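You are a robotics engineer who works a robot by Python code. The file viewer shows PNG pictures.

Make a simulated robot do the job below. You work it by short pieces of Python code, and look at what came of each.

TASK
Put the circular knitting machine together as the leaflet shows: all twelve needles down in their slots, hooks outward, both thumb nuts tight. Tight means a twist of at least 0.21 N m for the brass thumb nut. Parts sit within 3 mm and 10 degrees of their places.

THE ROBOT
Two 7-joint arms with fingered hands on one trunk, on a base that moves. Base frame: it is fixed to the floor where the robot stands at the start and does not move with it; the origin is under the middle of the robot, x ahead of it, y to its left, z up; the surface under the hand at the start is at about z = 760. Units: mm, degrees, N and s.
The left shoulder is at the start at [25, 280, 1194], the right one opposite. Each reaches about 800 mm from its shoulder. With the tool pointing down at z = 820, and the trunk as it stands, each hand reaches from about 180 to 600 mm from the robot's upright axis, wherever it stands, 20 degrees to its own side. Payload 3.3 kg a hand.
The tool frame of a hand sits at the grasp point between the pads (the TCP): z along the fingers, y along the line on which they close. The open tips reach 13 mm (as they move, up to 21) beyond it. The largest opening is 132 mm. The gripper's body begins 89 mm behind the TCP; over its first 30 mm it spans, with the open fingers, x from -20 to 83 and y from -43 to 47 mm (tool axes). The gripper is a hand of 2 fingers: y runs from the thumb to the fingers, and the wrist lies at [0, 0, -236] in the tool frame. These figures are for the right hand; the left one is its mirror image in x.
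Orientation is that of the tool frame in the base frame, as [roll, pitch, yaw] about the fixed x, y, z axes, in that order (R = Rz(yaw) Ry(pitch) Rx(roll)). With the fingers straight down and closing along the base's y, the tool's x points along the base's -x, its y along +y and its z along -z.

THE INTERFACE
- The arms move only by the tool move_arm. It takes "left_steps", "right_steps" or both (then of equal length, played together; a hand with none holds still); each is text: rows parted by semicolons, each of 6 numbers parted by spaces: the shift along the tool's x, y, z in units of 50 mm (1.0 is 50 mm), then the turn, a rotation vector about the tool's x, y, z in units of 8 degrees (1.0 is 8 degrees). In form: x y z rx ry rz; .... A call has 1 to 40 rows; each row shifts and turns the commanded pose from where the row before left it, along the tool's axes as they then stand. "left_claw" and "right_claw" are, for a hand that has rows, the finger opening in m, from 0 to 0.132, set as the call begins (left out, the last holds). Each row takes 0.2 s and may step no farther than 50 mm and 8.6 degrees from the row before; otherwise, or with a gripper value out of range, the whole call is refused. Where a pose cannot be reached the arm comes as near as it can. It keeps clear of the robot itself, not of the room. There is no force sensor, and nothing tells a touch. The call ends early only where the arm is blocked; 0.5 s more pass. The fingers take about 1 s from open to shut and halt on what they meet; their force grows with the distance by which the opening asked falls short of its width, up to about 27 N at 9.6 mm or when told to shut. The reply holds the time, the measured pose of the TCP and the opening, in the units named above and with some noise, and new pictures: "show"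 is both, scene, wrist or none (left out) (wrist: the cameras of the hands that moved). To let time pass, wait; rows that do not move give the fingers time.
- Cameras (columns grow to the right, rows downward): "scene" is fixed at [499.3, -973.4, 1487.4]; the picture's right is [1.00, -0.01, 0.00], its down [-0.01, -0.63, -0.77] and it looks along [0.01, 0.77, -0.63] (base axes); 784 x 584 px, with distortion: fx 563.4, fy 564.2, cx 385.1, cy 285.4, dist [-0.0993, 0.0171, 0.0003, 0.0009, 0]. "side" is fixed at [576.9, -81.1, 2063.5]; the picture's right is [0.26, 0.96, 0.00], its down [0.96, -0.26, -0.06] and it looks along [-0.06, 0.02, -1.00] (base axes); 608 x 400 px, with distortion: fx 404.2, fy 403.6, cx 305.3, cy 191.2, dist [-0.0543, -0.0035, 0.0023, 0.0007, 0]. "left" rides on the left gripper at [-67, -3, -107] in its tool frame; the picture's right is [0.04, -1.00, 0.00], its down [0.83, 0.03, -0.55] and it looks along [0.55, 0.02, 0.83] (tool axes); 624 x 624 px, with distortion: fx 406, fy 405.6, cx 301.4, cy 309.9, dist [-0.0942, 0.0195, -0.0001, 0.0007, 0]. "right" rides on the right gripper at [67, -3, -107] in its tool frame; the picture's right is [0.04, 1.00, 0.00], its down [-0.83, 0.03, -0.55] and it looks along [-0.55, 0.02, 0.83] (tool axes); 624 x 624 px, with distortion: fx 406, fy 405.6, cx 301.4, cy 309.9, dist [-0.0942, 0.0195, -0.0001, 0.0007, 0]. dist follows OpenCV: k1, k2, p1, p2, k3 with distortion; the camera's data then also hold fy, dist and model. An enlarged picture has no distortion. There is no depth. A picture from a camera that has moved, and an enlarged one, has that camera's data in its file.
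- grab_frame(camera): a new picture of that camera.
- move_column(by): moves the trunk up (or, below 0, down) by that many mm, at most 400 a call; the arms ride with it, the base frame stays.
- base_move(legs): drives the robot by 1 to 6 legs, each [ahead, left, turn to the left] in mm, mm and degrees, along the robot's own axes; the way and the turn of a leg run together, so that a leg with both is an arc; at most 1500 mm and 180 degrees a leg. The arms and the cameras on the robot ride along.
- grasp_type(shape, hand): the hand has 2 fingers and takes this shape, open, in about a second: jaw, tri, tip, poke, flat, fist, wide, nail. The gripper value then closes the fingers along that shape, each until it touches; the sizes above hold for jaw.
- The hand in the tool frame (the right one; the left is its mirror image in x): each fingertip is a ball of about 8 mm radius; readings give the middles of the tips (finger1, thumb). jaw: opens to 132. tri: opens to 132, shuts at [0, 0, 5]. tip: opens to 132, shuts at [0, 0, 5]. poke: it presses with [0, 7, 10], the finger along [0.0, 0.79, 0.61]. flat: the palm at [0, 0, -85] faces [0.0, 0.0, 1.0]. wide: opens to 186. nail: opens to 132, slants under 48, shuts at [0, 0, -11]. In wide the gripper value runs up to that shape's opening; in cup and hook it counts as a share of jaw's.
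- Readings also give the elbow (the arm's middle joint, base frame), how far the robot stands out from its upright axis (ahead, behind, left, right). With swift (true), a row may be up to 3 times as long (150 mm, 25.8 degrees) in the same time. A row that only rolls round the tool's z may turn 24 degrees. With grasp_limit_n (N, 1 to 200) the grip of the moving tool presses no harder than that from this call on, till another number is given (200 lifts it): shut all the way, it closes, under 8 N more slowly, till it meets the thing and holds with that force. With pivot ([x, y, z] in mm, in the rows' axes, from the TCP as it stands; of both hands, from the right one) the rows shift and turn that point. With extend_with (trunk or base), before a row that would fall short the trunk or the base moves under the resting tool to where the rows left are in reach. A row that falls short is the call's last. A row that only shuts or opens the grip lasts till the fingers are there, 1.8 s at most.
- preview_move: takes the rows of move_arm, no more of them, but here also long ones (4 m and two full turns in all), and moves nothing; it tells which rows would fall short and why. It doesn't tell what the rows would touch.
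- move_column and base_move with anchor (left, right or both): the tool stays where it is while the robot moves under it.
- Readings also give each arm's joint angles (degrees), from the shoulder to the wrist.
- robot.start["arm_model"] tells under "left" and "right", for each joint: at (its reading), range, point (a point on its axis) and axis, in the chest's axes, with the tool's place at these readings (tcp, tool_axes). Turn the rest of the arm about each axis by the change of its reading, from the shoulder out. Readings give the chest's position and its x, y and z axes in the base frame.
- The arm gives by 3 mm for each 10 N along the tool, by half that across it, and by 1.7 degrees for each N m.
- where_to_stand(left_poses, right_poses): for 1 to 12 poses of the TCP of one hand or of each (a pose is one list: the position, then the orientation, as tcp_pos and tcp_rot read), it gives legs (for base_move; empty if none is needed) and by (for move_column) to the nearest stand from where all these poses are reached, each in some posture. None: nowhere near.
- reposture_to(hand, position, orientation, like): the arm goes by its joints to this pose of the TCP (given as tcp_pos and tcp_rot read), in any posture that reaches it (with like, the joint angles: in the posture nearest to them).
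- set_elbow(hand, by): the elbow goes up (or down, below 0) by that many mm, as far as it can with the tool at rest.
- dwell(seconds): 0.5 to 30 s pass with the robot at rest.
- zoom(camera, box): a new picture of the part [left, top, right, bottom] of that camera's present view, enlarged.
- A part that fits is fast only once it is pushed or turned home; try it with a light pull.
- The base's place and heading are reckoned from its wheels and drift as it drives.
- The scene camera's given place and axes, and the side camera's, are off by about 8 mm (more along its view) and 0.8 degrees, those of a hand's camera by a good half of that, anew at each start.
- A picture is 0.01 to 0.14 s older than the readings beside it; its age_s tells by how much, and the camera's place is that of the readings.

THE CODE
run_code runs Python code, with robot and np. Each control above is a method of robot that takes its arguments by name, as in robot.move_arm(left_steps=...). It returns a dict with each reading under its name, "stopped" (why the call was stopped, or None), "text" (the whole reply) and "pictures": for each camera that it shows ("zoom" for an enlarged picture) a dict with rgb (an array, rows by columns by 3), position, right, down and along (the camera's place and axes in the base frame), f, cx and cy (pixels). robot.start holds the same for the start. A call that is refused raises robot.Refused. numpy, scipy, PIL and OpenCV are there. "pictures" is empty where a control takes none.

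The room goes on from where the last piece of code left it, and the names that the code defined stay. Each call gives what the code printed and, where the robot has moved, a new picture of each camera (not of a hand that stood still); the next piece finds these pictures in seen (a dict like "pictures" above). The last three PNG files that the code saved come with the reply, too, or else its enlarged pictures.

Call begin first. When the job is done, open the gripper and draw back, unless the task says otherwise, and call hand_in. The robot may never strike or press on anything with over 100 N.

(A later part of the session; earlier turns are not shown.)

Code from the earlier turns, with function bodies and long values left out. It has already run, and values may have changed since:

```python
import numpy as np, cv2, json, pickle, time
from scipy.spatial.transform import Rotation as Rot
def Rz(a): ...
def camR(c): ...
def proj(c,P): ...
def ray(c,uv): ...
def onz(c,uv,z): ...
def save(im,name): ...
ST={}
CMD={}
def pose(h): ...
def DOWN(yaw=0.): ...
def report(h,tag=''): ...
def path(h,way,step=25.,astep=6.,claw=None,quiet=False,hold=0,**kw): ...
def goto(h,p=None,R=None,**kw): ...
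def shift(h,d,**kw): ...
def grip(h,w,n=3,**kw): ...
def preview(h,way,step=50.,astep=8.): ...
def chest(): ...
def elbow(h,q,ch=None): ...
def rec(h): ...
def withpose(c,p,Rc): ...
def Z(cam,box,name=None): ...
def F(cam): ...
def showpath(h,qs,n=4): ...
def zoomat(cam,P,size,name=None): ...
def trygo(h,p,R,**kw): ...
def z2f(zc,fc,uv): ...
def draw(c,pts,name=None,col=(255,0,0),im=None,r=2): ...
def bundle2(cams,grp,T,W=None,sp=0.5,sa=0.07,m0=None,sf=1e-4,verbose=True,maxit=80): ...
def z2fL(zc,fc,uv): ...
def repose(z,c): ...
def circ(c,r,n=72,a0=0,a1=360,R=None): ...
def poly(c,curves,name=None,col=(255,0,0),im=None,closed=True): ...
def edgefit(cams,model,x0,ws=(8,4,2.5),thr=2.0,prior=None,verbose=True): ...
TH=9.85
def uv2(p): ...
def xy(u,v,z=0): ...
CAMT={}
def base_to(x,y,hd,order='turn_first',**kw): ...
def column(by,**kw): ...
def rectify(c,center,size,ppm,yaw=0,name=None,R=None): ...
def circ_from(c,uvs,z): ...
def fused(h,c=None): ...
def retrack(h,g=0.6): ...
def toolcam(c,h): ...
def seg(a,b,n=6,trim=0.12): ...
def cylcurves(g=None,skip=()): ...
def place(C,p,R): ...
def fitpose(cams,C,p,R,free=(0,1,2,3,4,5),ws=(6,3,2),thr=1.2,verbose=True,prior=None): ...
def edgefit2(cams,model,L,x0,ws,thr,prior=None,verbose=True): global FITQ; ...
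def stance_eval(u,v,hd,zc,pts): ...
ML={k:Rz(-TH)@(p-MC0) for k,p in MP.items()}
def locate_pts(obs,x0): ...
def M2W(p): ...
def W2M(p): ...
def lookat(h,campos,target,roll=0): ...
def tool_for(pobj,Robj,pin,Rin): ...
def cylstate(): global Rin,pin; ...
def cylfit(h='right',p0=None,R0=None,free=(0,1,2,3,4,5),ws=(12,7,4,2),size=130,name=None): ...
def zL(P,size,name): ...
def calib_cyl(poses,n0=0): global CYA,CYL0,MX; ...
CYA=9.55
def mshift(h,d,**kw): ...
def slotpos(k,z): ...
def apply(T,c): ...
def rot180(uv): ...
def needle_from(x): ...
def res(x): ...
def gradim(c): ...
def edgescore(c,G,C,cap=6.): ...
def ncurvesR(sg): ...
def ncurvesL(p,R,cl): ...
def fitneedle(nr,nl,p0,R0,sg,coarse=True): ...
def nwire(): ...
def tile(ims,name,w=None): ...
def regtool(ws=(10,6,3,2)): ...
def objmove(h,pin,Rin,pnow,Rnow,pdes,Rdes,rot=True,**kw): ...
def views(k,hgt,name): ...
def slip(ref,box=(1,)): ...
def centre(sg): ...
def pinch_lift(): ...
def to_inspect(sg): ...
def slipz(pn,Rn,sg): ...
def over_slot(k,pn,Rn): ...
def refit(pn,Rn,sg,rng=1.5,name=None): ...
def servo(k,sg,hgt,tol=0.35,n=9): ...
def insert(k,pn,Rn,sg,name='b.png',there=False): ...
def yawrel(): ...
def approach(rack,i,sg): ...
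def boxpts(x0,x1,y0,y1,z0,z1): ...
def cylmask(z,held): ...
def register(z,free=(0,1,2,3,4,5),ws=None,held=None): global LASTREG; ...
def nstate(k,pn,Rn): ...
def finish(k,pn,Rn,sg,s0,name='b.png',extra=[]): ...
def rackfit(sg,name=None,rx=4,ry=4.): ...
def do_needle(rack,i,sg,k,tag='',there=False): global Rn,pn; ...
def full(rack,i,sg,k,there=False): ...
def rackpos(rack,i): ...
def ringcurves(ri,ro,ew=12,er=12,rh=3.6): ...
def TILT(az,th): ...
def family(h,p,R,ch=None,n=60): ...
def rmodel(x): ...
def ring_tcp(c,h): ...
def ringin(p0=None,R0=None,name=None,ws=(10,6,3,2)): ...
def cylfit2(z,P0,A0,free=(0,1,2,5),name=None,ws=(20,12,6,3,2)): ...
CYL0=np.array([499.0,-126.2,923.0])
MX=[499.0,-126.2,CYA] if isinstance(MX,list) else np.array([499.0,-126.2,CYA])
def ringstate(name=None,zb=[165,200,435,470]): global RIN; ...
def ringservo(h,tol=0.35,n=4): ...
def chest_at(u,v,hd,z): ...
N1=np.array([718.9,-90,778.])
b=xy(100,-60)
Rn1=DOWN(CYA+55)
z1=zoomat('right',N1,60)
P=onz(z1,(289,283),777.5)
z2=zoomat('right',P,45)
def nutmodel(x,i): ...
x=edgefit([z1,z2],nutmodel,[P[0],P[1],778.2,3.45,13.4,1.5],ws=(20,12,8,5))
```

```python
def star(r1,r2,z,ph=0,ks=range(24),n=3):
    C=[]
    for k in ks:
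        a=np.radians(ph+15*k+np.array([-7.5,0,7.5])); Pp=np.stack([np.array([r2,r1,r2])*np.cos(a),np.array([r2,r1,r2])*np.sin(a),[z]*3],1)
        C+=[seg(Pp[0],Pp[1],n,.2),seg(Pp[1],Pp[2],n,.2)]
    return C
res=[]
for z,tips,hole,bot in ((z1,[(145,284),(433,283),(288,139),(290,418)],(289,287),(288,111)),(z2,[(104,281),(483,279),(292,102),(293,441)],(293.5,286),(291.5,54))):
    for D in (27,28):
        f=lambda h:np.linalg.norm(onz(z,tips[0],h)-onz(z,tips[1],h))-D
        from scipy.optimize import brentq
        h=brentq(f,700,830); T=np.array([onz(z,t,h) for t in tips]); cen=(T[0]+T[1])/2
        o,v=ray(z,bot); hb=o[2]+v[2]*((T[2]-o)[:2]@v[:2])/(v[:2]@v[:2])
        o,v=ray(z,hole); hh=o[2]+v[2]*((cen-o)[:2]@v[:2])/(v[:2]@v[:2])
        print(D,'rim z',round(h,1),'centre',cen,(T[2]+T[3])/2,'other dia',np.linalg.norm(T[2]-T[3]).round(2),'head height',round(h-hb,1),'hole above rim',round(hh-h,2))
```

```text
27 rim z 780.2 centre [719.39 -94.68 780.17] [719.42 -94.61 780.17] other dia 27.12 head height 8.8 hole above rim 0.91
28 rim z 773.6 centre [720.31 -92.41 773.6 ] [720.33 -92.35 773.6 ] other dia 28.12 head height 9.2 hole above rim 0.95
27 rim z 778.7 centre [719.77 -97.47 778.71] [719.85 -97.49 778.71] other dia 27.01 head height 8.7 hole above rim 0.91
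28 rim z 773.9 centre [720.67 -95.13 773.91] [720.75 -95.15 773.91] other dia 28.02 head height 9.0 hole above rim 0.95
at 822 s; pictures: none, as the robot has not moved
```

```python
src='''
def nutcurves(h='right'):
    # nut frame: origin at rim centre, z up, +x toward the camera side (teeth at multiples of 15 deg)
    return star(14,13.38,0)+[circ([0,0,0.95],3.38,36)]+star(14,13.38,-9.05,ks=range(-3,4))
def nutfit(h,p0,R0=None,free=(0,1,2),name=None,size=48,ws=(25,14,8),ph=None):
    """nut in the tool frame; R0: its axes (z up, x toward the camera), without the tooth phase"""
    sx=1 if h=='right' else -1
    if R0 is None: R0=np.array([[sx,0,0],[0,-sx,0],[0,0,-1.]]).T
    f=withpose(robot.start['pictures'][h],*CAMT[h]); uv=proj(f,p0)[0]; d=np.linalg.norm(p0-CAMT[h][0]); w=size/2*406/d
    z=toolcam(Z(h,[int(uv[0]-w),int(uv[1]-w),int(uv[0]-w)+int(2*w),int(uv[1]-w)+int(2*w)]),h)
    C0=[circ([0,0,0],13.7,30,-55,55),circ([0,0,0],13.7,30,125,235),circ([0,0,0.95],3.38,36)]
    p,R=fitpose([z],C0,p0,R0,free=(0,1,2),ws=ws,verbose=False,prior=[3,3,1.0])
    G=gradim(z); C=nutcurves()
    b=max((edgescore(z,G,place(C[:48],p,R@Rz(a)),10),a) for a in np.arange(-7.5,7.5,0.5))[1]
    p,R=fitpose([z],C,p,R@Rz(b),free=tuple(free)+(5,),ws=(6,4,2.5,2),verbose=False); q=FITQ
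    if name: save(poly(z,place(C,p,R),closed=False),name)
    n=R[:,2]; ph=np.degrees(np.arctan2(*(R0.T@R[:,0])[1::-1]))
    print('  nut in tool',p,'axis tilt x,y',np.degrees(np.arcsin(n[:2])),'phase',round(ph,1),'q',np.round(q,2))
    return p,R@Rz(-ph),z
'''
open('lib19.py','w').write(src); exec(src)
pt,Rt=pose('right'); p0=Rt.T@(np.array([720.7,-95.1,773.9])-pt)
pn_,Rn_,z=nutfit('right',p0,name='a.png')
shift('right',CMD['right'][1]@(pn_-[0,0,9]),step=6,hold=1,claw=40)
pn_,Rn_,z=nutfit('right',np.array([0,0,9.]),name='b.png'); print(ST['right_fingertips'])
```

```text
nut in tool [ 0.36 -0.95 24.29] axis tilt x,y [0. 0.] phase 3.0 q [222.   222.     0.25]
 right t 823.1 pos [721.2 -93.1 782.7] rpy [ 179.8   -0.3 -115.1] err [ 0.75  1.44 -2.01] [-0.19  0.31  0.35] open 38.7 q [  84   48 -125   69  -51    9    5] 
  nut in tool [-0.15  1.38  9.04] axis tilt x,y [0. 0.] phase 3.0 q [222.   222.     0.25]
[[-0.2, 26.3, 4.7], [0.4, -28.7, 4.9]]
at 823 s; pictures: scene, right, side, a.png, b.png
```

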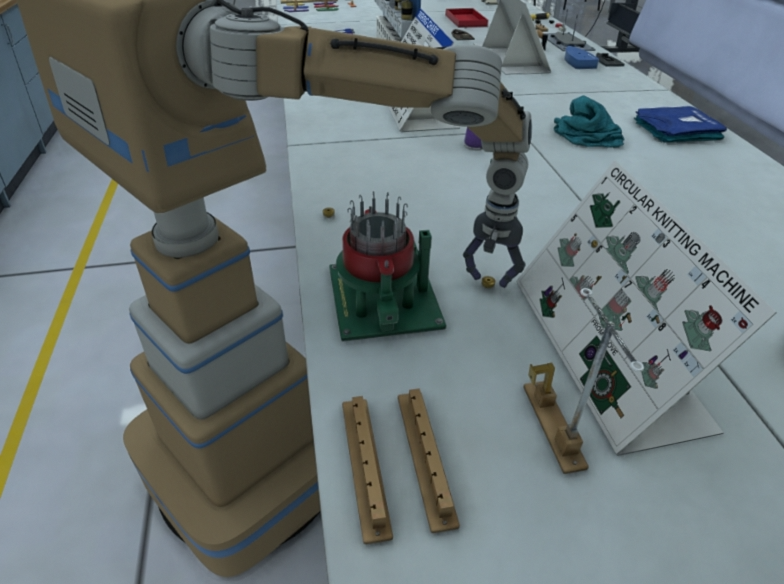

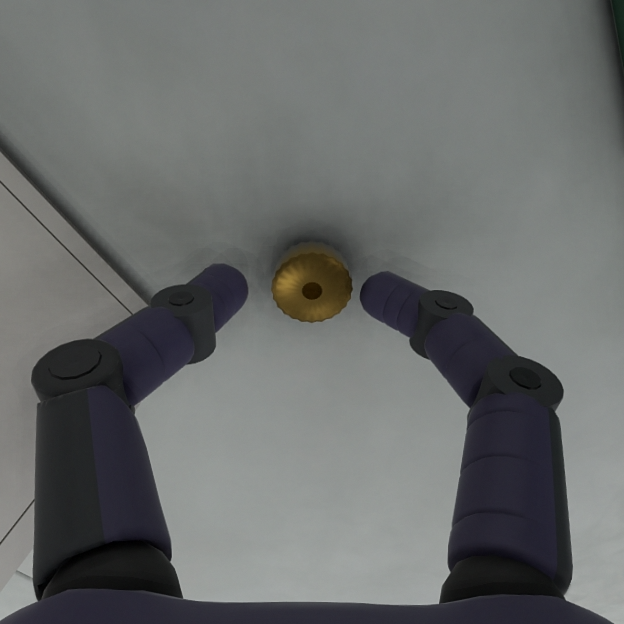

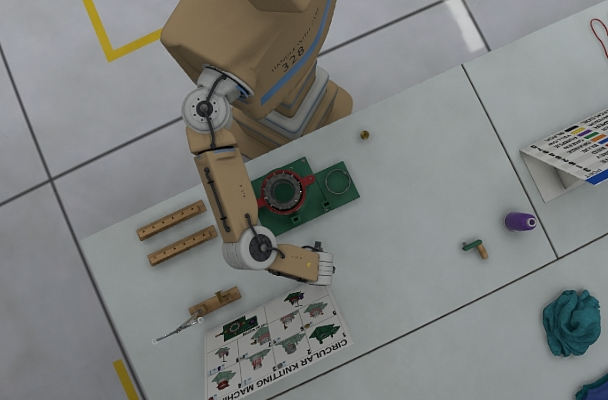

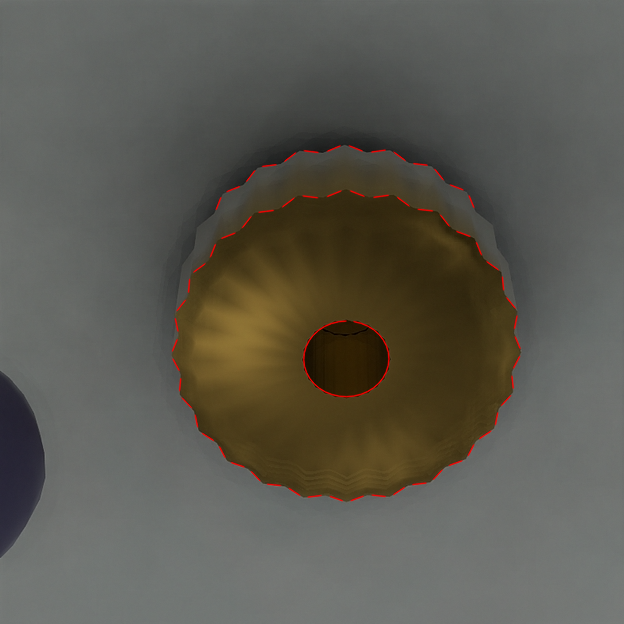

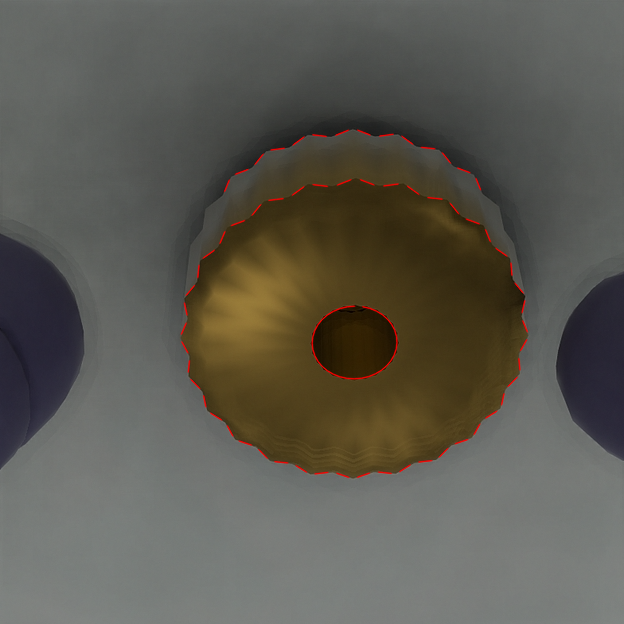

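```python
def nutservo(h,tgt,p0,tol=0.45,n=5,g=0.7):
    for i in range(n):
        p,R,z=nutfit(h,p0); e=p-tgt
        if np.abs(e).max()<tol or i==n-1: return p
        d=e*(1 if np.abs(e).max()>3 else g); shift(h,CMD[h][1]@d,step=4,hold=1,quiet=True); p0=p-d
pn_=nutservo('right',np.array([0,0,1.6]),pn_)
grip('right',31,n=3,quiet=True); grip('right',0,n=6,grasp_limit_n=12); print(ST['right_fingertips'])
pn_,Rn_,z=nutfit('right',pn_,free=(0,1,2,3,4),name='a.png')
shift('right',[0,0,24],step=6,hold=1)
pn_,Rn_,z=nutfit('right',pn_,free=(0,1,2,3,4),name='b.png'); print(ST['right_fingertips'])
```

```text
nut in tool [-0.15  1.39  9.04] axis tilt x,y [0. 0.] phase 3.0 q [222.   222.     0.25]
  nut in tool [1.17 0.02 1.76] axis tilt x,y [0. 0.] phase 3.0 q [222.   222.     0.26]
  nut in tool [ 0.58 -0.92  1.38] axis tilt x,y [0. 0.] phase 3.0 q [222.   222.     0.25]
  nut in tool [ 0.27 -0.77  1.88] axis tilt x,y [0. 0.] phase 3.0 q [222.   222.     0.25]
  nut in tool [-0.93 -0.29  1.35] axis tilt x,y [0. 0.] phase 3.0 q [222.   222.     0.25]
 right t 828.8 pos [720.1 -94.5 774.4] rpy [-180.    -0.2 -115.2] err [ 0.39  1.09 -2.71] [-0.18  0.09  0.25] open 23.1 q [  83   48 -125   68  -50    9    5] 
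[[0.1, 19.4, 4.8], [0.9, -17.7, 4.4]]
  nut in tool [-1.13  0.04  1.04] axis tilt x,y [-1.15  0.49] phase 5.0 q [208.   222.     0.24]
 right t 830.0 pos [719.9 -94.9 800.6] rpy [-180.    -0.1 -115.2] err [ 0.19  0.69 -0.51] [-0.09  0.04  0.25] open 23.1 q [  87   50 -124   73  -53    8    6] 
  nut in tool [-1.16  0.04  1.08] axis tilt x,y [-1.21  0.53] phase 5.0 q [202.   222.     0.25]
[[0.1, 19.4, 4.8], [0.9, -17.7, 4.4]]
at 830 s; pictures: scene, right, side, a.png, b.png
```

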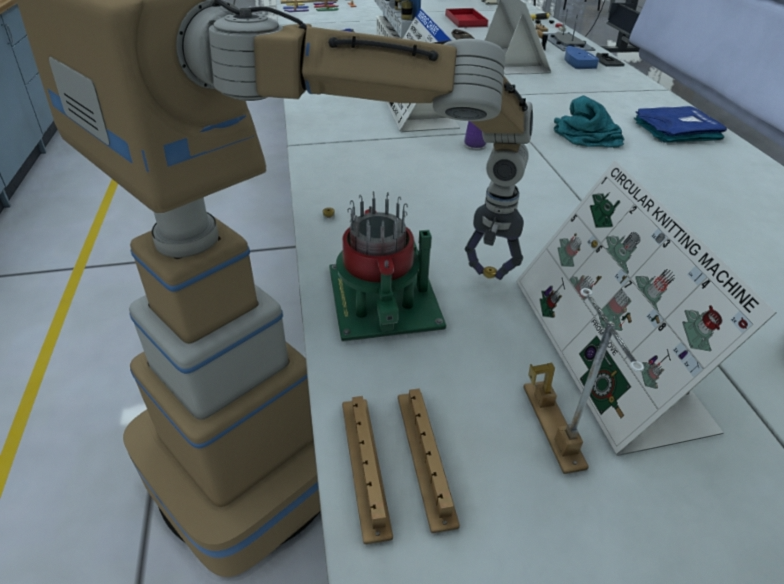

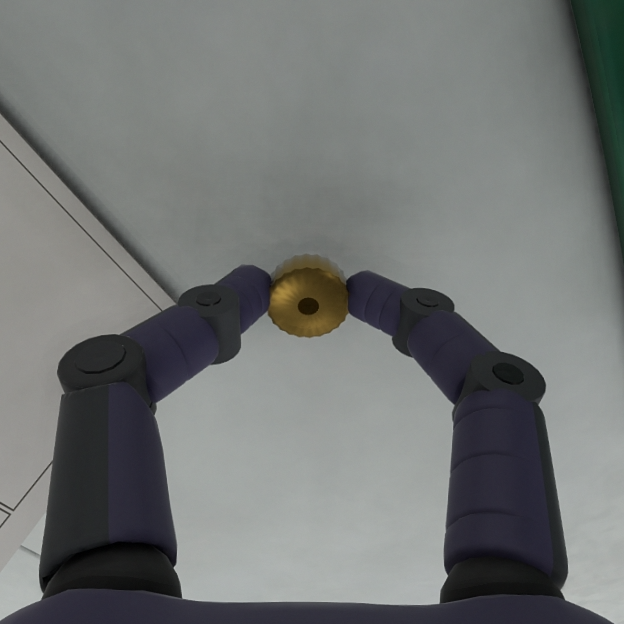

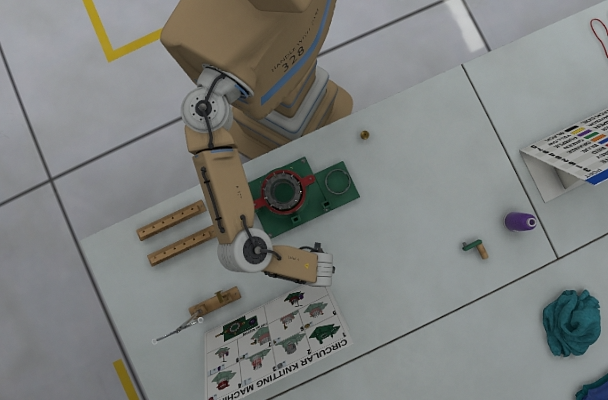

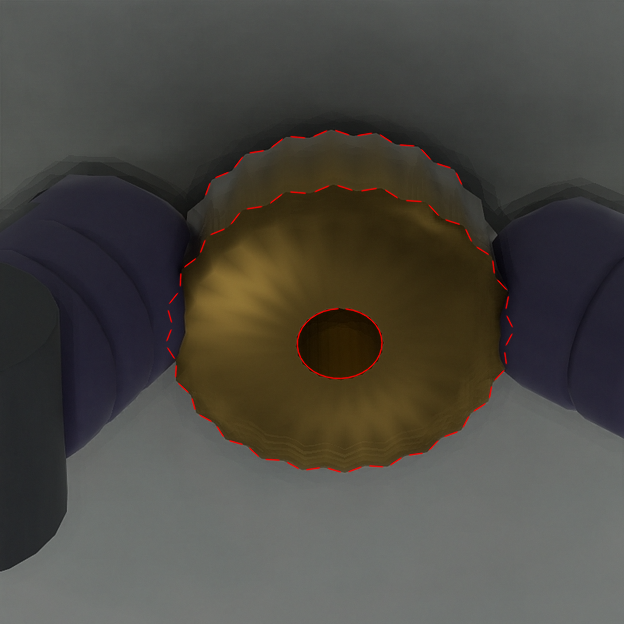

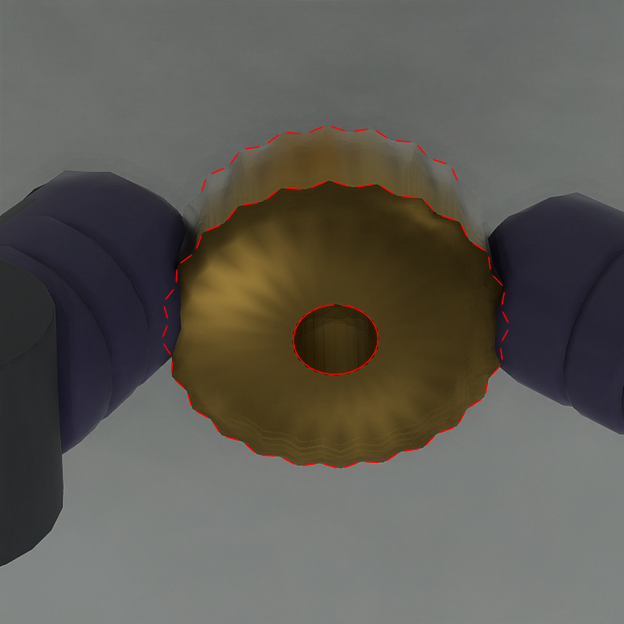

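```python
way=[(CMD['right'][0]*[1,1,0]+[0,0,990],None),(M2W([56,204,990]),DOWN(CYA+90+33))]
print(preview('right',way)[:60])
path('right',way,step=25,hold=1)
column(90)
b=xy(92,-110); base_to(b[0],b[1],TH+2,order='turn_first'); report('right'); print(W2M(CMD['right'][0]))
pn_,Rn_,z=nutfit('right',pn_,free=(0,1,2,3,4))
```

```text
every row is in reach
right fingertips at the last pose, as 
 right t 834.7 pos [519.   86.  987.8] rpy [179.8   0.3 -47.5] err [-1.38  1.74 -2.2 ] [ 0.09  0.35 -0.05] open 23.0 q [ 114   24 -114  107  -70   16   -6] 
chest [114.1, -34.1, 1341.5] None
base [112.6, -94.9, 13.2] None [440.0, 302.0, 593.0, 443.0]
 right t 839.3 pos [ 524.3 -204.1 1078.8] rpy [179.9   0.3 -78.9] err [0. 0. 0.] [0. 0. 0.] open 23.4 q [104  26 -99 104 -84  11 -10] 
[  12.03  -81.02 1078.8 ]
  nut in tool [-1.27 -0.01  1.03] axis tilt x,y [-1.8   0.51] phase 5.4 q [203.   222.     0.25]
at 839 s; pictures: scene, right, left, side, 1647_zoom.png
```

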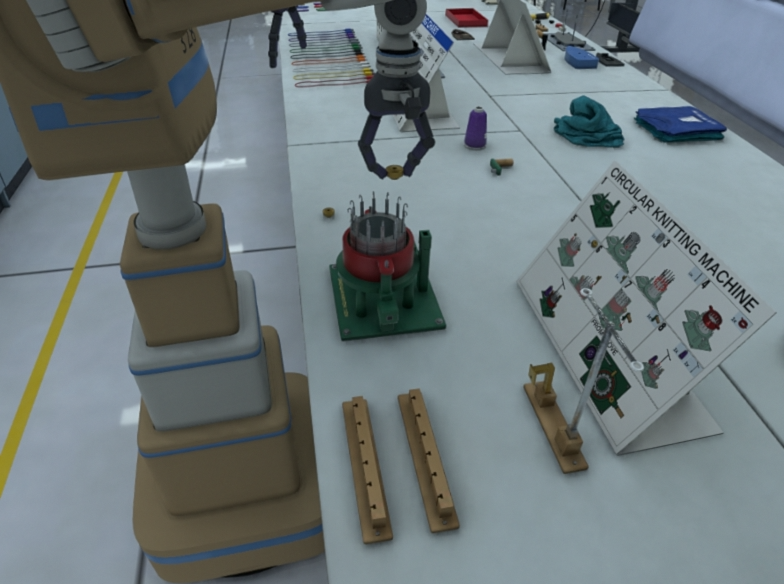

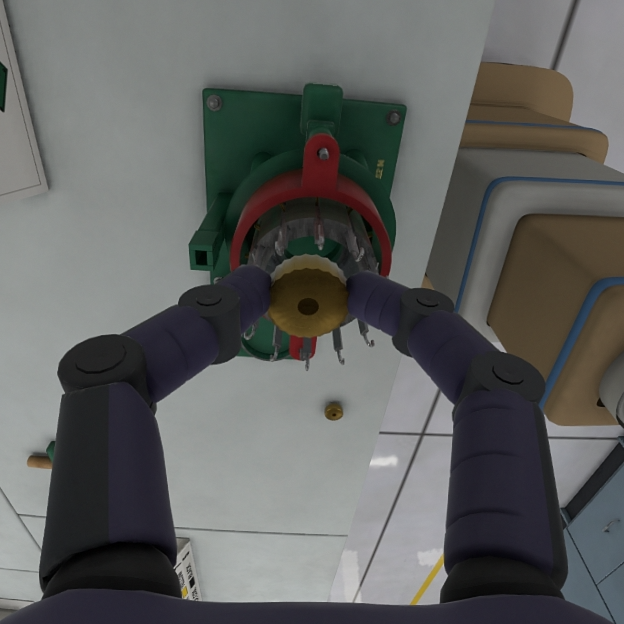

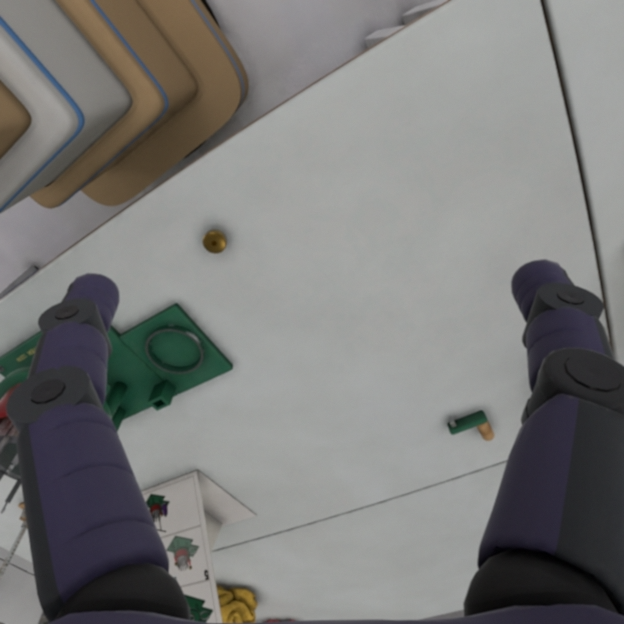

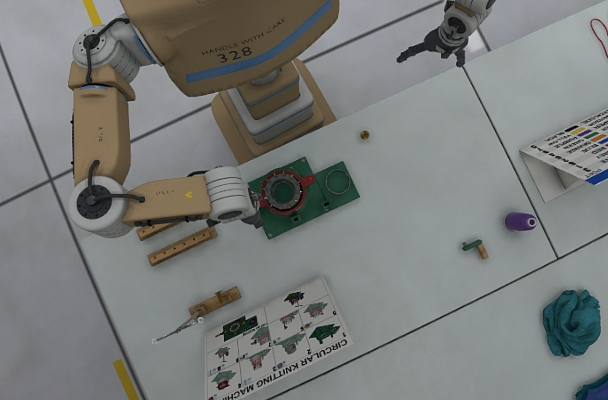

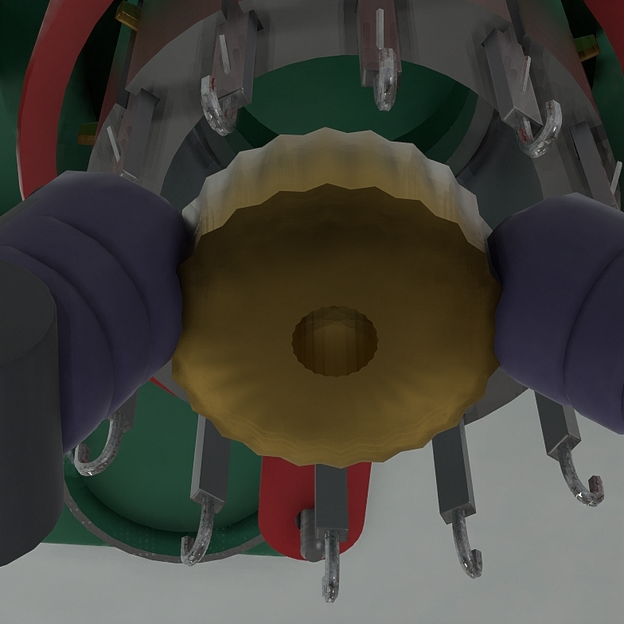

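```python
z=Z('right',[180,70,420,310]); s=624/240
c=F('right')
obs={'stud1':(323,153),'post':(202,258),'b1':(394,118)}
for k,uv in obs.items():
    P=onz(c,uv,ML[k][2]+(1.5 if k=='stud1' else 0)); print(k,W2M(P)-ML[k])
save(z['rgb'],'a.png')
```

```text
stud1 [ 0.49 -4.64  1.5 ]
post [-0.55 -3.12 -0.  ]
b1 [-0.7  -0.98 -0.  ]
at 839 s; pictures: a.png
```

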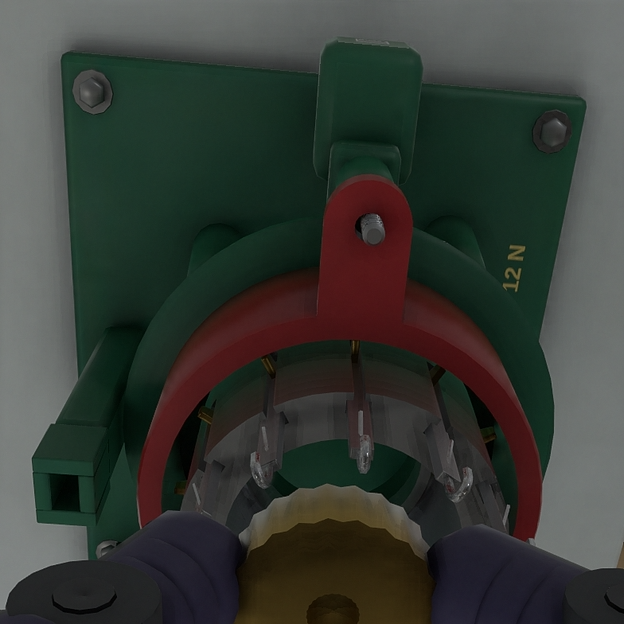

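```python
d=Rz(CYA)@[0,-2.5,0]; MX[:2]+=d[:2]; CYL0=CYL0+d
YA=28
path('right',[(M2W([0,-90,1020]),DOWN(CYA+90+YA)),(M2W([0,-88,965]),DOWN(CYA+90+YA),12)],step=20,hold=1)
z=zoomat('right',M2W([0,-88,903]),70); save(z['rgb'],'a.png'); zs=zoomat('scene',M2W([0,-88,930]),170); save(zs['rgb'],'b.png')
```

```text
right t 842.4 pos [ 513.1 -214.5  962.4] rpy [-180.    -0.2  -52.3] err [-0.91  0.95 -2.6 ] [-0.16 -0.12  0.15] open 23.4 q [  96   24 -118  103  -64    0  -37]
at 842 s; pictures: scene, right, side, a.png, b.png
```

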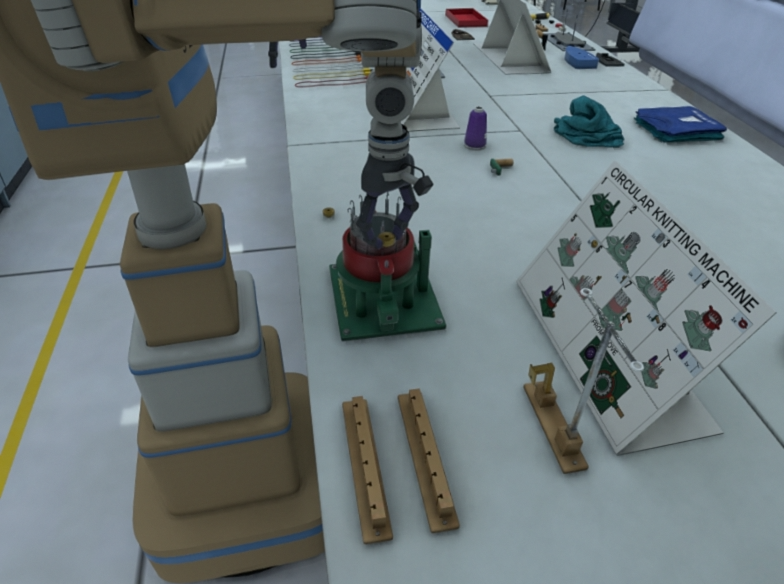

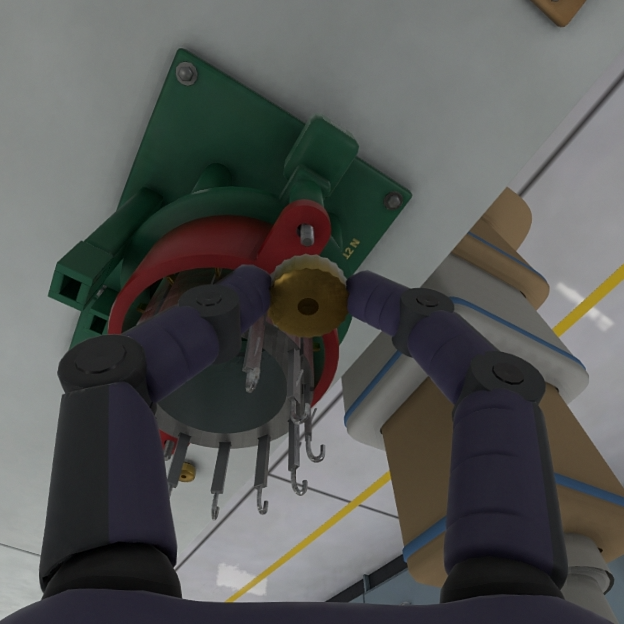

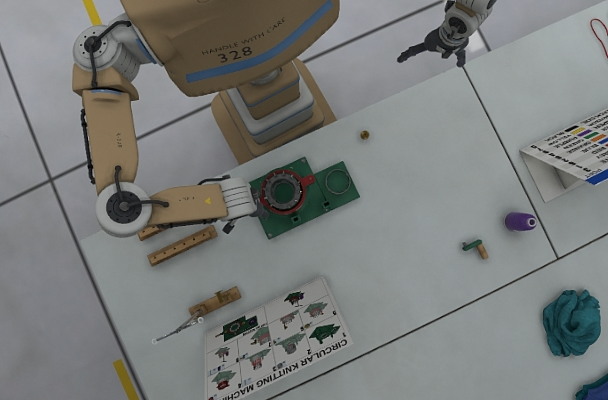

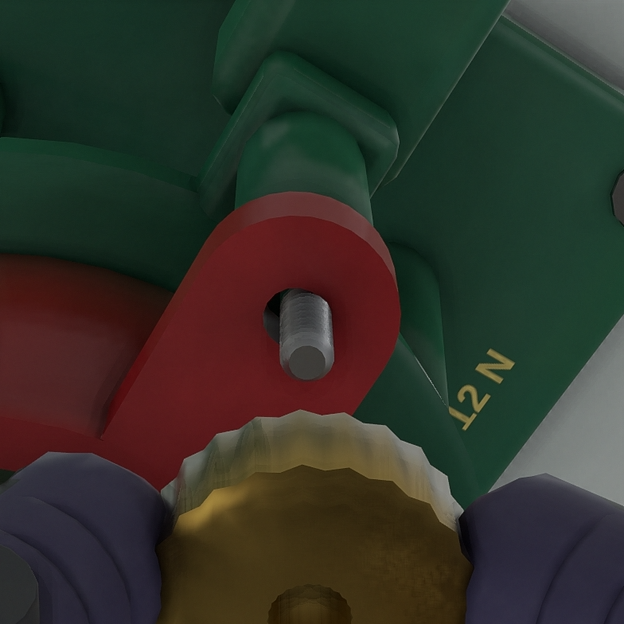

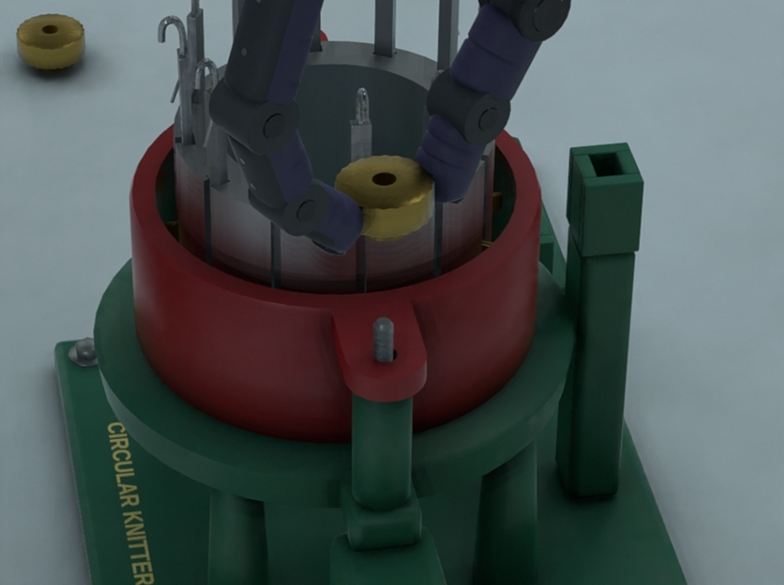

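```python
src='''
def earcurves(hole=True):
    C=[circ([0,0,0],12.05,30,-88,88),circ([0,0,-8.],12.05,20,-60,60),seg([0,12.05,0],[-24,12.05,0],12),seg([0,-12.05,0],[-24,-12.05,0],12),
       circ([-88,0,0],64.06,16,13,45),circ([-88,0,0],64.06,16,-45,-13)]
    if hole: C.append(circ([0,0,0],3.62,24))
    return C
def tzoom(h,p0,size):
    f=withpose(robot.start['pictures'][h],*CAMT[h]); uv=proj(f,p0)[0]; d=np.linalg.norm(p0-CAMT[h][0]); w=size/2*406/d
    z=Z(h,[int(uv[0]-w),int(uv[1]-w),int(uv[0]-w)+int(2*w),int(uv[1]-w)+int(2*w)]); tz=toolcam(z,h)
    Rt=camR(z).T@camR(tz); return tz,z['position']-Rt@tz['position'],Rt
def nutmask(z,pn):
    m=np.full(z['rgb'].shape[:2],255,np.uint8)
    cv2.fillConvexPoly(m,cv2.convexHull(np.round(proj(z,np.r_[circ(pn,14.6,24),circ(pn+[0,0,9.3],14.6,24)])).astype(np.int32)),0)
    f=z['rgb'].astype(int); m[(f[...,2]>f[...,0]+3)&(f[...,2]>f[...,1]+8)]=0
    return cv2.erode(m,np.ones((9,9),np.uint8))
def earfit(h,sv,pn=None,name=None,ws=(25,14,7,4,2.5),p0=None):
    """sv: -1 or +1, the stud at v=sv*88. Gives the ear hole centre in the tool frame"""
    pt,Rt=pose(h); P=M2W([0,88*sv,899.8]); z,pt,Rt=tzoom(h,Rt.T@(P-pt)+[0,0,0],80)
    if pn is not None: z['mask']=nutmask(z,pn)
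    Re=Rt.T@Rz(CYA+90*sv); C=earcurves(False); p0=Rt.T@(P-pt) if p0 is None else p0
    p,R=fitpose([z],C,p0,Re,free=(0,1,2),ws=ws,verbose=False,prior=[3,3,1.]); 
    p,R=fitpose([z],C,p,R,free=(0,1,2),ws=(3,2),verbose=False)
    if name: save(poly(z,place(C,p,R),closed=False),name)
    print('  ear in tool',p,'by readings',p0,np.round(FITQ,2)); return p,R,z
'''
open('lib20.py','w').write(src); exec(src)
pe,Re,z=earfit('right',-1,pn_,'a.png')
def studmodel(x,i):
    c=pe+Re@[x[0],x[1],0]; a=np.degrees(np.arctan2(*(Re.T@(z['position']-pe))[1::-1]))
    T=Re@Rz(a)
    return [circ(c+Re[:,2]*x[2],2.0,24,R=Re),circ(c+Re[:,2]*(x[2]-1.2),3,14,120,240,R=T),seg(c+T@[0,2.95,2],c+T@[0,2.95,11],10),seg(c+T@[0,-2.95,2],c+T@[0,-2.95,11],10)]
x=edgefit([z],studmodel,[0,-0.8,13.1],ws=(6,4,2.5),prior=[2,2,0.2])
im=poly(z,studmodel(x,0),closed=False); save(cv2.resize(im[212:412,212:412],None,fx=3,fy=3,interpolation=cv2.INTER_CUBIC),'b.png')
```

```text
ear in tool [ 1.79 -1.41 56.7 ] by readings [ 0.1   1.09 62.51] [ 34.   106.     0.32]
fit [ 0.71 -1.22 13.08] n 38 med 0.37
at 842 s; pictures: a.png, b.png
```

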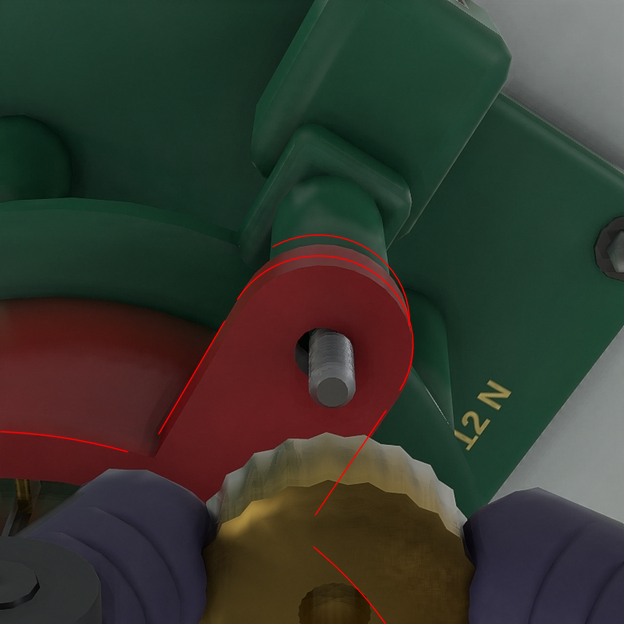

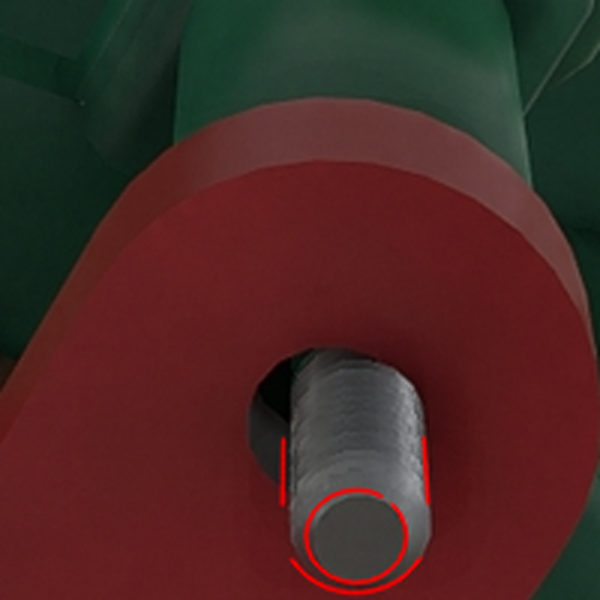

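```python
src='''
def earfit(h,sv,pn=None,name=None,p0=None,sz=0.7,size=90):
    pt,Rt=pose(h); P=M2W([0,88*sv,899.8]); z,pt,Rt=tzoom(h,Rt.T@(P-pt),size)
    if pn is not None: z['mask']=nutmask(z,pn)
    Re=Rt.T@Rz(CYA+90*sv); pr=Rt.T@(P-pt); p0=pr if p0 is None else p0
    cam=Re.T@(z['position']-p0); a=np.degrees(np.arctan2(cam[1],cam[0]))
    S=[circ([0,0,-8.],12.05,30,max(a-75,-88),min(a+75,88))]
    for s in (1,-1): S.append(seg([0,12.05*s,-8*(s*cam[1]>12)],[-10,12.05*s,-8*(s*cam[1]>12)],8))
    f=z['rgb'].astype(float); red=np.clip((f[...,0]-f[...,1])/(f.sum(2)+1)*300+60,0,160); zr=dict(z); zr['rgb']=np.repeat(red[...,None],3,2)
    p,R=fitpose([zr],S,p0,Re,free=(0,1,2),ws=(25,14,7,3),thr=6,verbose=False,prior=[3,3,0.1])
    C=S+[circ([0,0,0],12.05,30,-88,88),seg([0,12.05,0],[-22,12.05,0],12),seg([0,-12.05,0],[-22,-12.05,0],12),circ([-88,0,0],64.06,16,13,45),circ([-88,0,0],64.06,16,-45,-13),circ([-88,0,0],56.9,24,-45,45)]
    p,R=fitpose([z],C,p,R,free=(0,1,2,5),ws=(3,2,2),thr=0.7,verbose=False,prior=[2,2,sz*0.5,0.5])
    if name: save(poly(z,place(C,p,R),closed=False),name)
    print('  ear in tool',p,'by readings',pr,np.round(FITQ,2)); return p,R,z
def studfit(z,pe,Re,name=None,x0=(0,0)):
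    a=np.degrees(np.arctan2(*(Re.T@(z['position']-pe))[1::-1])); T=Re@Rz(a)
    def m(x,i):
        c=pe+Re@[x[0],x[1],0]
        return [circ(c+Re[:,2]*(x[2]-1.3),2.95,20,100,260,R=T),seg(c+T@[0,2.95,4],c+T@[0,2.95,11],10),seg(c+T@[0,-2.95,4],c+T@[0,-2.95,11],10),circ(c,2.95,8,-35,35,R=T)]
    f=z['rgb'].astype(float); red=np.clip((f[...,0]-f[...,1])/(f.sum(2)+1)*300+60,0,160); zr=dict(z); zr['rgb']=np.repeat(red[...,None],3,2)
    x=edgefit([zr],m,[x0[0],x0[1],13.1],ws=(10,6,3,2),thr=5,prior=[2,2,0.3])
    if name:
        im=poly(z,m(x,0)+[circ(pe+Re@[x[0],x[1],x[2]],2,24,R=Re)],closed=False); u,v=proj(z,pe+Re@[0,0,5])[0].astype(int); save(cv2.resize(im[v-90:v+90,u-90:u+90],None,fx=3,fy=3,interpolation=cv2.INTER_CUBIC),name)
    return x
'''
open('lib21.py','w').write(src); exec(src)
pe,Re,z=earfit('right',-1,pn_,'a.png'); xs=studfit(z,pe,Re,'b.png')
```

```text
ear in tool [-1.34 -0.81 62.34] by readings [ 0.1   1.09 62.51] [103.   156.     0.24]
fit [ 0.79 -0.97 11.86] n 48 med 0.29
at 842 s; pictures: a.png, b.png
```

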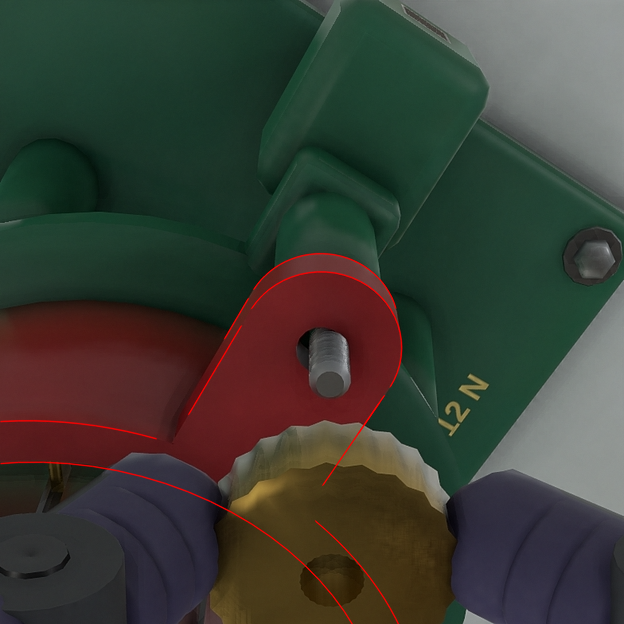

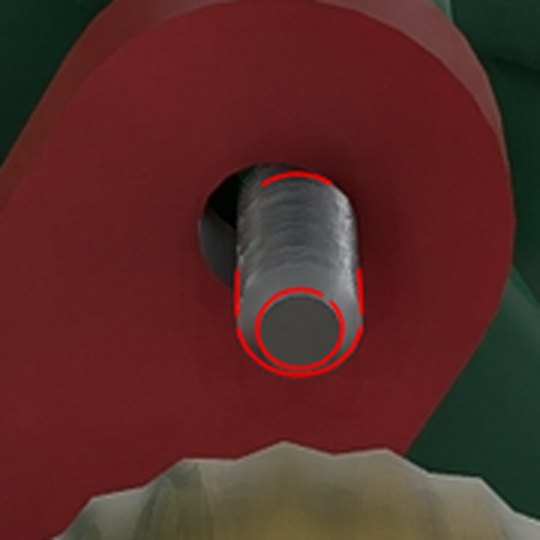

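```python
SO={-1:np.array([0.9,-0.85,0]),1:np.zeros(3)}; NS={'p':pn_,'R':Rn_}
src='''
def nutstate(h,sv,names=(None,None),free=(0,1,2,3,4)):
    NS['p'],NS['R'],z=nutfit(h,NS['p'],NS['R'],free=free,name=names[0],ws=(14,8))
    pe,Re,z=earfit(h,sv,NS['p'],names[1]); st=pe+Re@SO[sv]; b=NS['p']-14*NS['R'][:,2]
    e=Re.T@(b-st); ax=Re.T@NS['R'][:,2]
    print('nut bottom rel. stud base (out,side,up)',e,'tilt',np.degrees(ax[:2])); return e,ax,b
def nutto(h,sv,hgt,tol=0.3,n=5,rot=True):
    for i in range(n):
        e,ax,b=nutstate(h,sv)
        if (np.abs(e[:2]).max()<tol and abs(e[2]-hgt)<0.8 and (not rot or np.abs(ax[:2]).max()<0.01)) or i==n-1: return e
        Rw=Rz(CYA+90*sv); d=Rw@(np.array([0,0,hgt])-e); g=1 if abs(d[2])>2 else 0.7
        pc,Rc=CMD[h]; dR=Rot.from_rotvec(Rw@np.cross(ax,[0,0,1])).as_matrix() if rot and np.abs(ax[:2]).max()>0.005 else np.eye(3)
        goto(h,pc+Rc@b+g*d-dR@Rc@b,dR@Rc,step=6,astep=2,hold=1,quiet=True)
'''
open('lib22.py','w').write(src); exec(src)
e=nutto('right',-1,28,tol=0.6,n=2)
e=nutto('right',-1,16.5)
zs=zoomat('scene',M2W([0,-88,920]),110); save(zs['rgb'],'b.png'); e=nutstate('right',-1,(None,'a.png'))
```

```text
nut in tool [-1.29 -0.02  1.03] axis tilt x,y [-1.88  0.47] phase 5.5 q [201.   222.     0.26]
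  ear in tool [-1.34 -0.8  62.33] by readings [ 0.1   1.09 62.51] [103.   156.     0.23]
nut bottom rel. stud base (out,side,up) [-0.18  0.36 47.31] tilt [-1.5  -1.48]
  nut in tool [-1.3  -0.02  1.07] axis tilt x,y [-1.89  0.47] phase 5.5 q [200.   222.     0.26]
  ear in tool [-0.46 -2.68 43.81] by readings [ 0.75 -1.17 44.66] [ 91.   156.     0.24]
nut bottom rel. stud base (out,side,up) [ 0.74 -0.84 28.77] tilt [0.1  0.15]
  nut in tool [-1.32 -0.02  1.09] axis tilt x,y [-1.88  0.48] phase 5.5 q [200.   222.     0.26]
  ear in tool [-0.48 -2.68 43.9 ] by readings [ 0.75 -1.17 44.66] [ 90.   156.     0.24]
nut bottom rel. stud base (out,side,up) [ 0.75 -0.83 28.84] tilt [0.12 0.15]
  nut in tool [-1.3  -0.03  1.06] axis tilt x,y [-1.95  0.49] phase 5.5 q [200.   222.     0.25]
  ear in tool [-1.03 -1.16 33.61] by readings [ 0.26  0.7  33.66] [ 88.  156.    0.3]
nut bottom rel. stud base (out,side,up) [ 0.25  0.53 18.55] tilt [0.04 0.12]
  nut in tool [-1.3  -0.02  1.06] axis tilt x,y [-1.94  0.5 ] phase 5.4 q [198.   222.     0.25]
  ear in tool [-1.72 -1.6  32.3 ] by readings [ 0.58 -1.05 32.37] [ 92.   156.     0.29]
nut bottom rel. stud base (out,side,up) [ 1.03  0.47 17.22] tilt [0.05 0.18]
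  nut in tool [-1.29 -0.02  1.05] axis tilt x,y [-1.94  0.5 ] phase 5.5 q [204.   222.     0.26]
  ear in tool [ 0.06 -1.82 30.13] by readings [ 1.74 -0.22 32.08] [ 84.   156.     0.29]
nut bottom rel. stud base (out,side,up) [-0.46 -0.65 15.13] tilt [0.09 0.16]
  nut in tool [-1.27 -0.11  1.03] axis tilt x,y [-1.97  0.33] phase 5.5 q [200.   222.     0.25]
  ear in tool [-0.28 -1.56 30.75] by readings [ 0.57 -0.6  31.66] [ 84.   156.     0.27]
nut bottom rel. stud base (out,side,up) [-0.28 -0.2  15.74] tilt [-0.01  0.21]
  nut in tool [-1.27 -0.11  1.04] axis tilt x,y [-1.97  0.32] phase 5.5 q [200.   222.     0.25]
  ear in tool [-0.26 -1.56 30.71] by readings [ 0.57 -0.6  31.66] [ 86.   156.     0.29]
nut bottom rel. stud base (out,side,up) [-0.3  -0.21 15.7 ] tilt [-0.02  0.22]
at 846 s; pictures: scene, right, side, b.png, a.png
```

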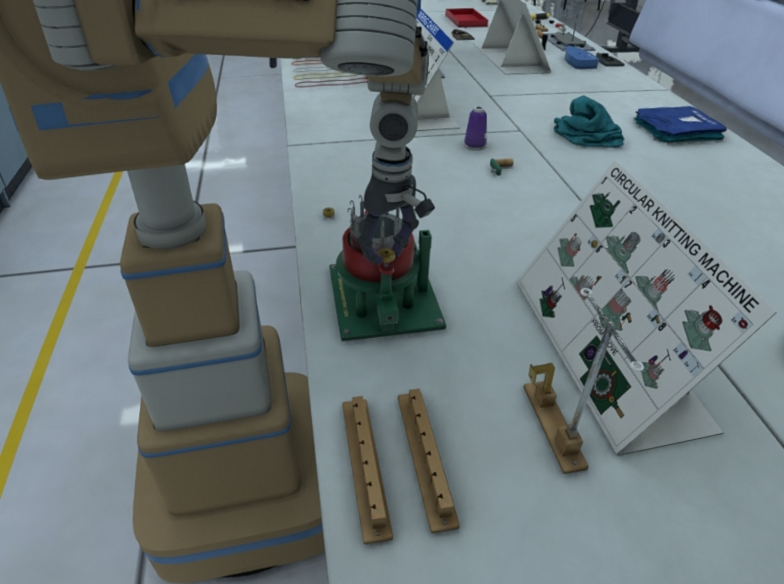

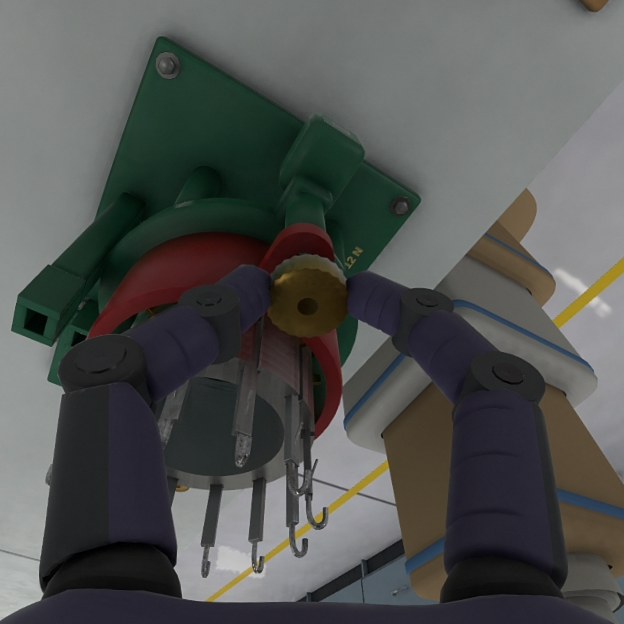

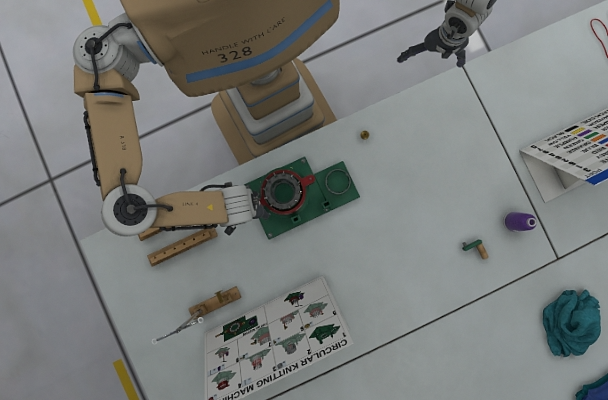

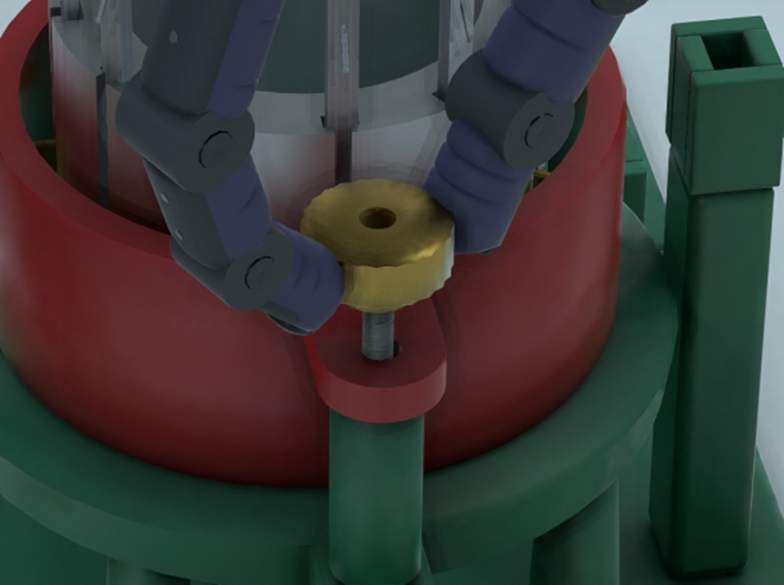

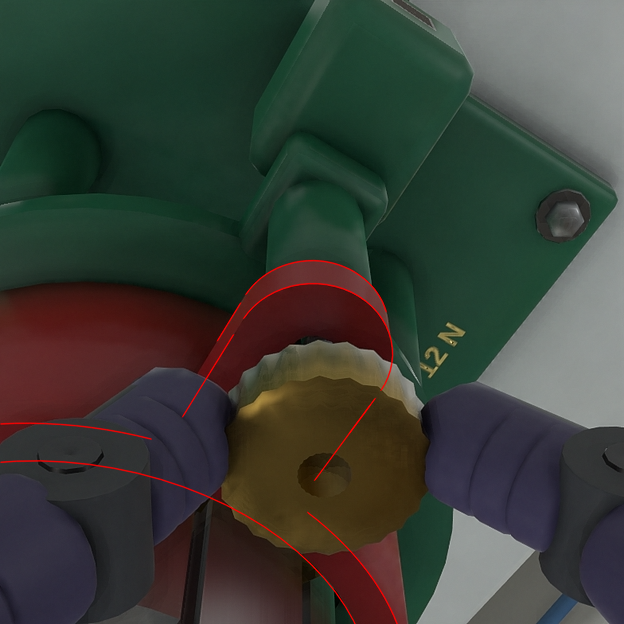

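```python
ims=[]
for i in range(3):
    shift('right',[0,0,-1.6],step=0.8,hold=1,quiet=True)
    e,ax,b=nutstate('right',-1); zs=zoomat('scene',M2W([0,-88,920]),110); ims.append(zs['rgb'][130:460,250:520])
    if NS['p'][2]<0.6: break
tile(ims,'a.png')
```

```text
nut in tool [-1.31 -0.61  1.13] axis tilt x,y [-2.1 -0.6] phase 5.5 q [206.   222.     0.25]
  ear in tool [-0.59 -0.98 30.15] by readings [ 1.72  0.86 30.98] [ 87.   156.     0.28]
nut bottom rel. stud base (out,side,up) [-0.46  0.68 15.02] tilt [-0.71  0.96]
  nut in tool [-1.29 -0.62  1.11] axis tilt x,y [-2.11 -0.61] phase 5.5 q [205.   222.     0.25]
  ear in tool [-1.26 -1.58 28.44] by readings [ 0.21  0.09 28.29] [ 92.   156.     0.25]
nut bottom rel. stud base (out,side,up) [ 0.4   0.43 13.33] tilt [-0.65  0.96]
  nut in tool [-1.29 -0.62  1.1 ] axis tilt x,y [-2.11 -0.59] phase 5.5 q [205.   222.     0.25]
  ear in tool [-1.07 -1.7  26.38] by readings [ 0.02 -0.07 26.49] [ 87.   156.     0.26]
nut bottom rel. stud base (out,side,up) [ 0.25  0.2  11.28] tilt [-0.58  0.98]
at 848 s; pictures: scene, right, side, a.png
```

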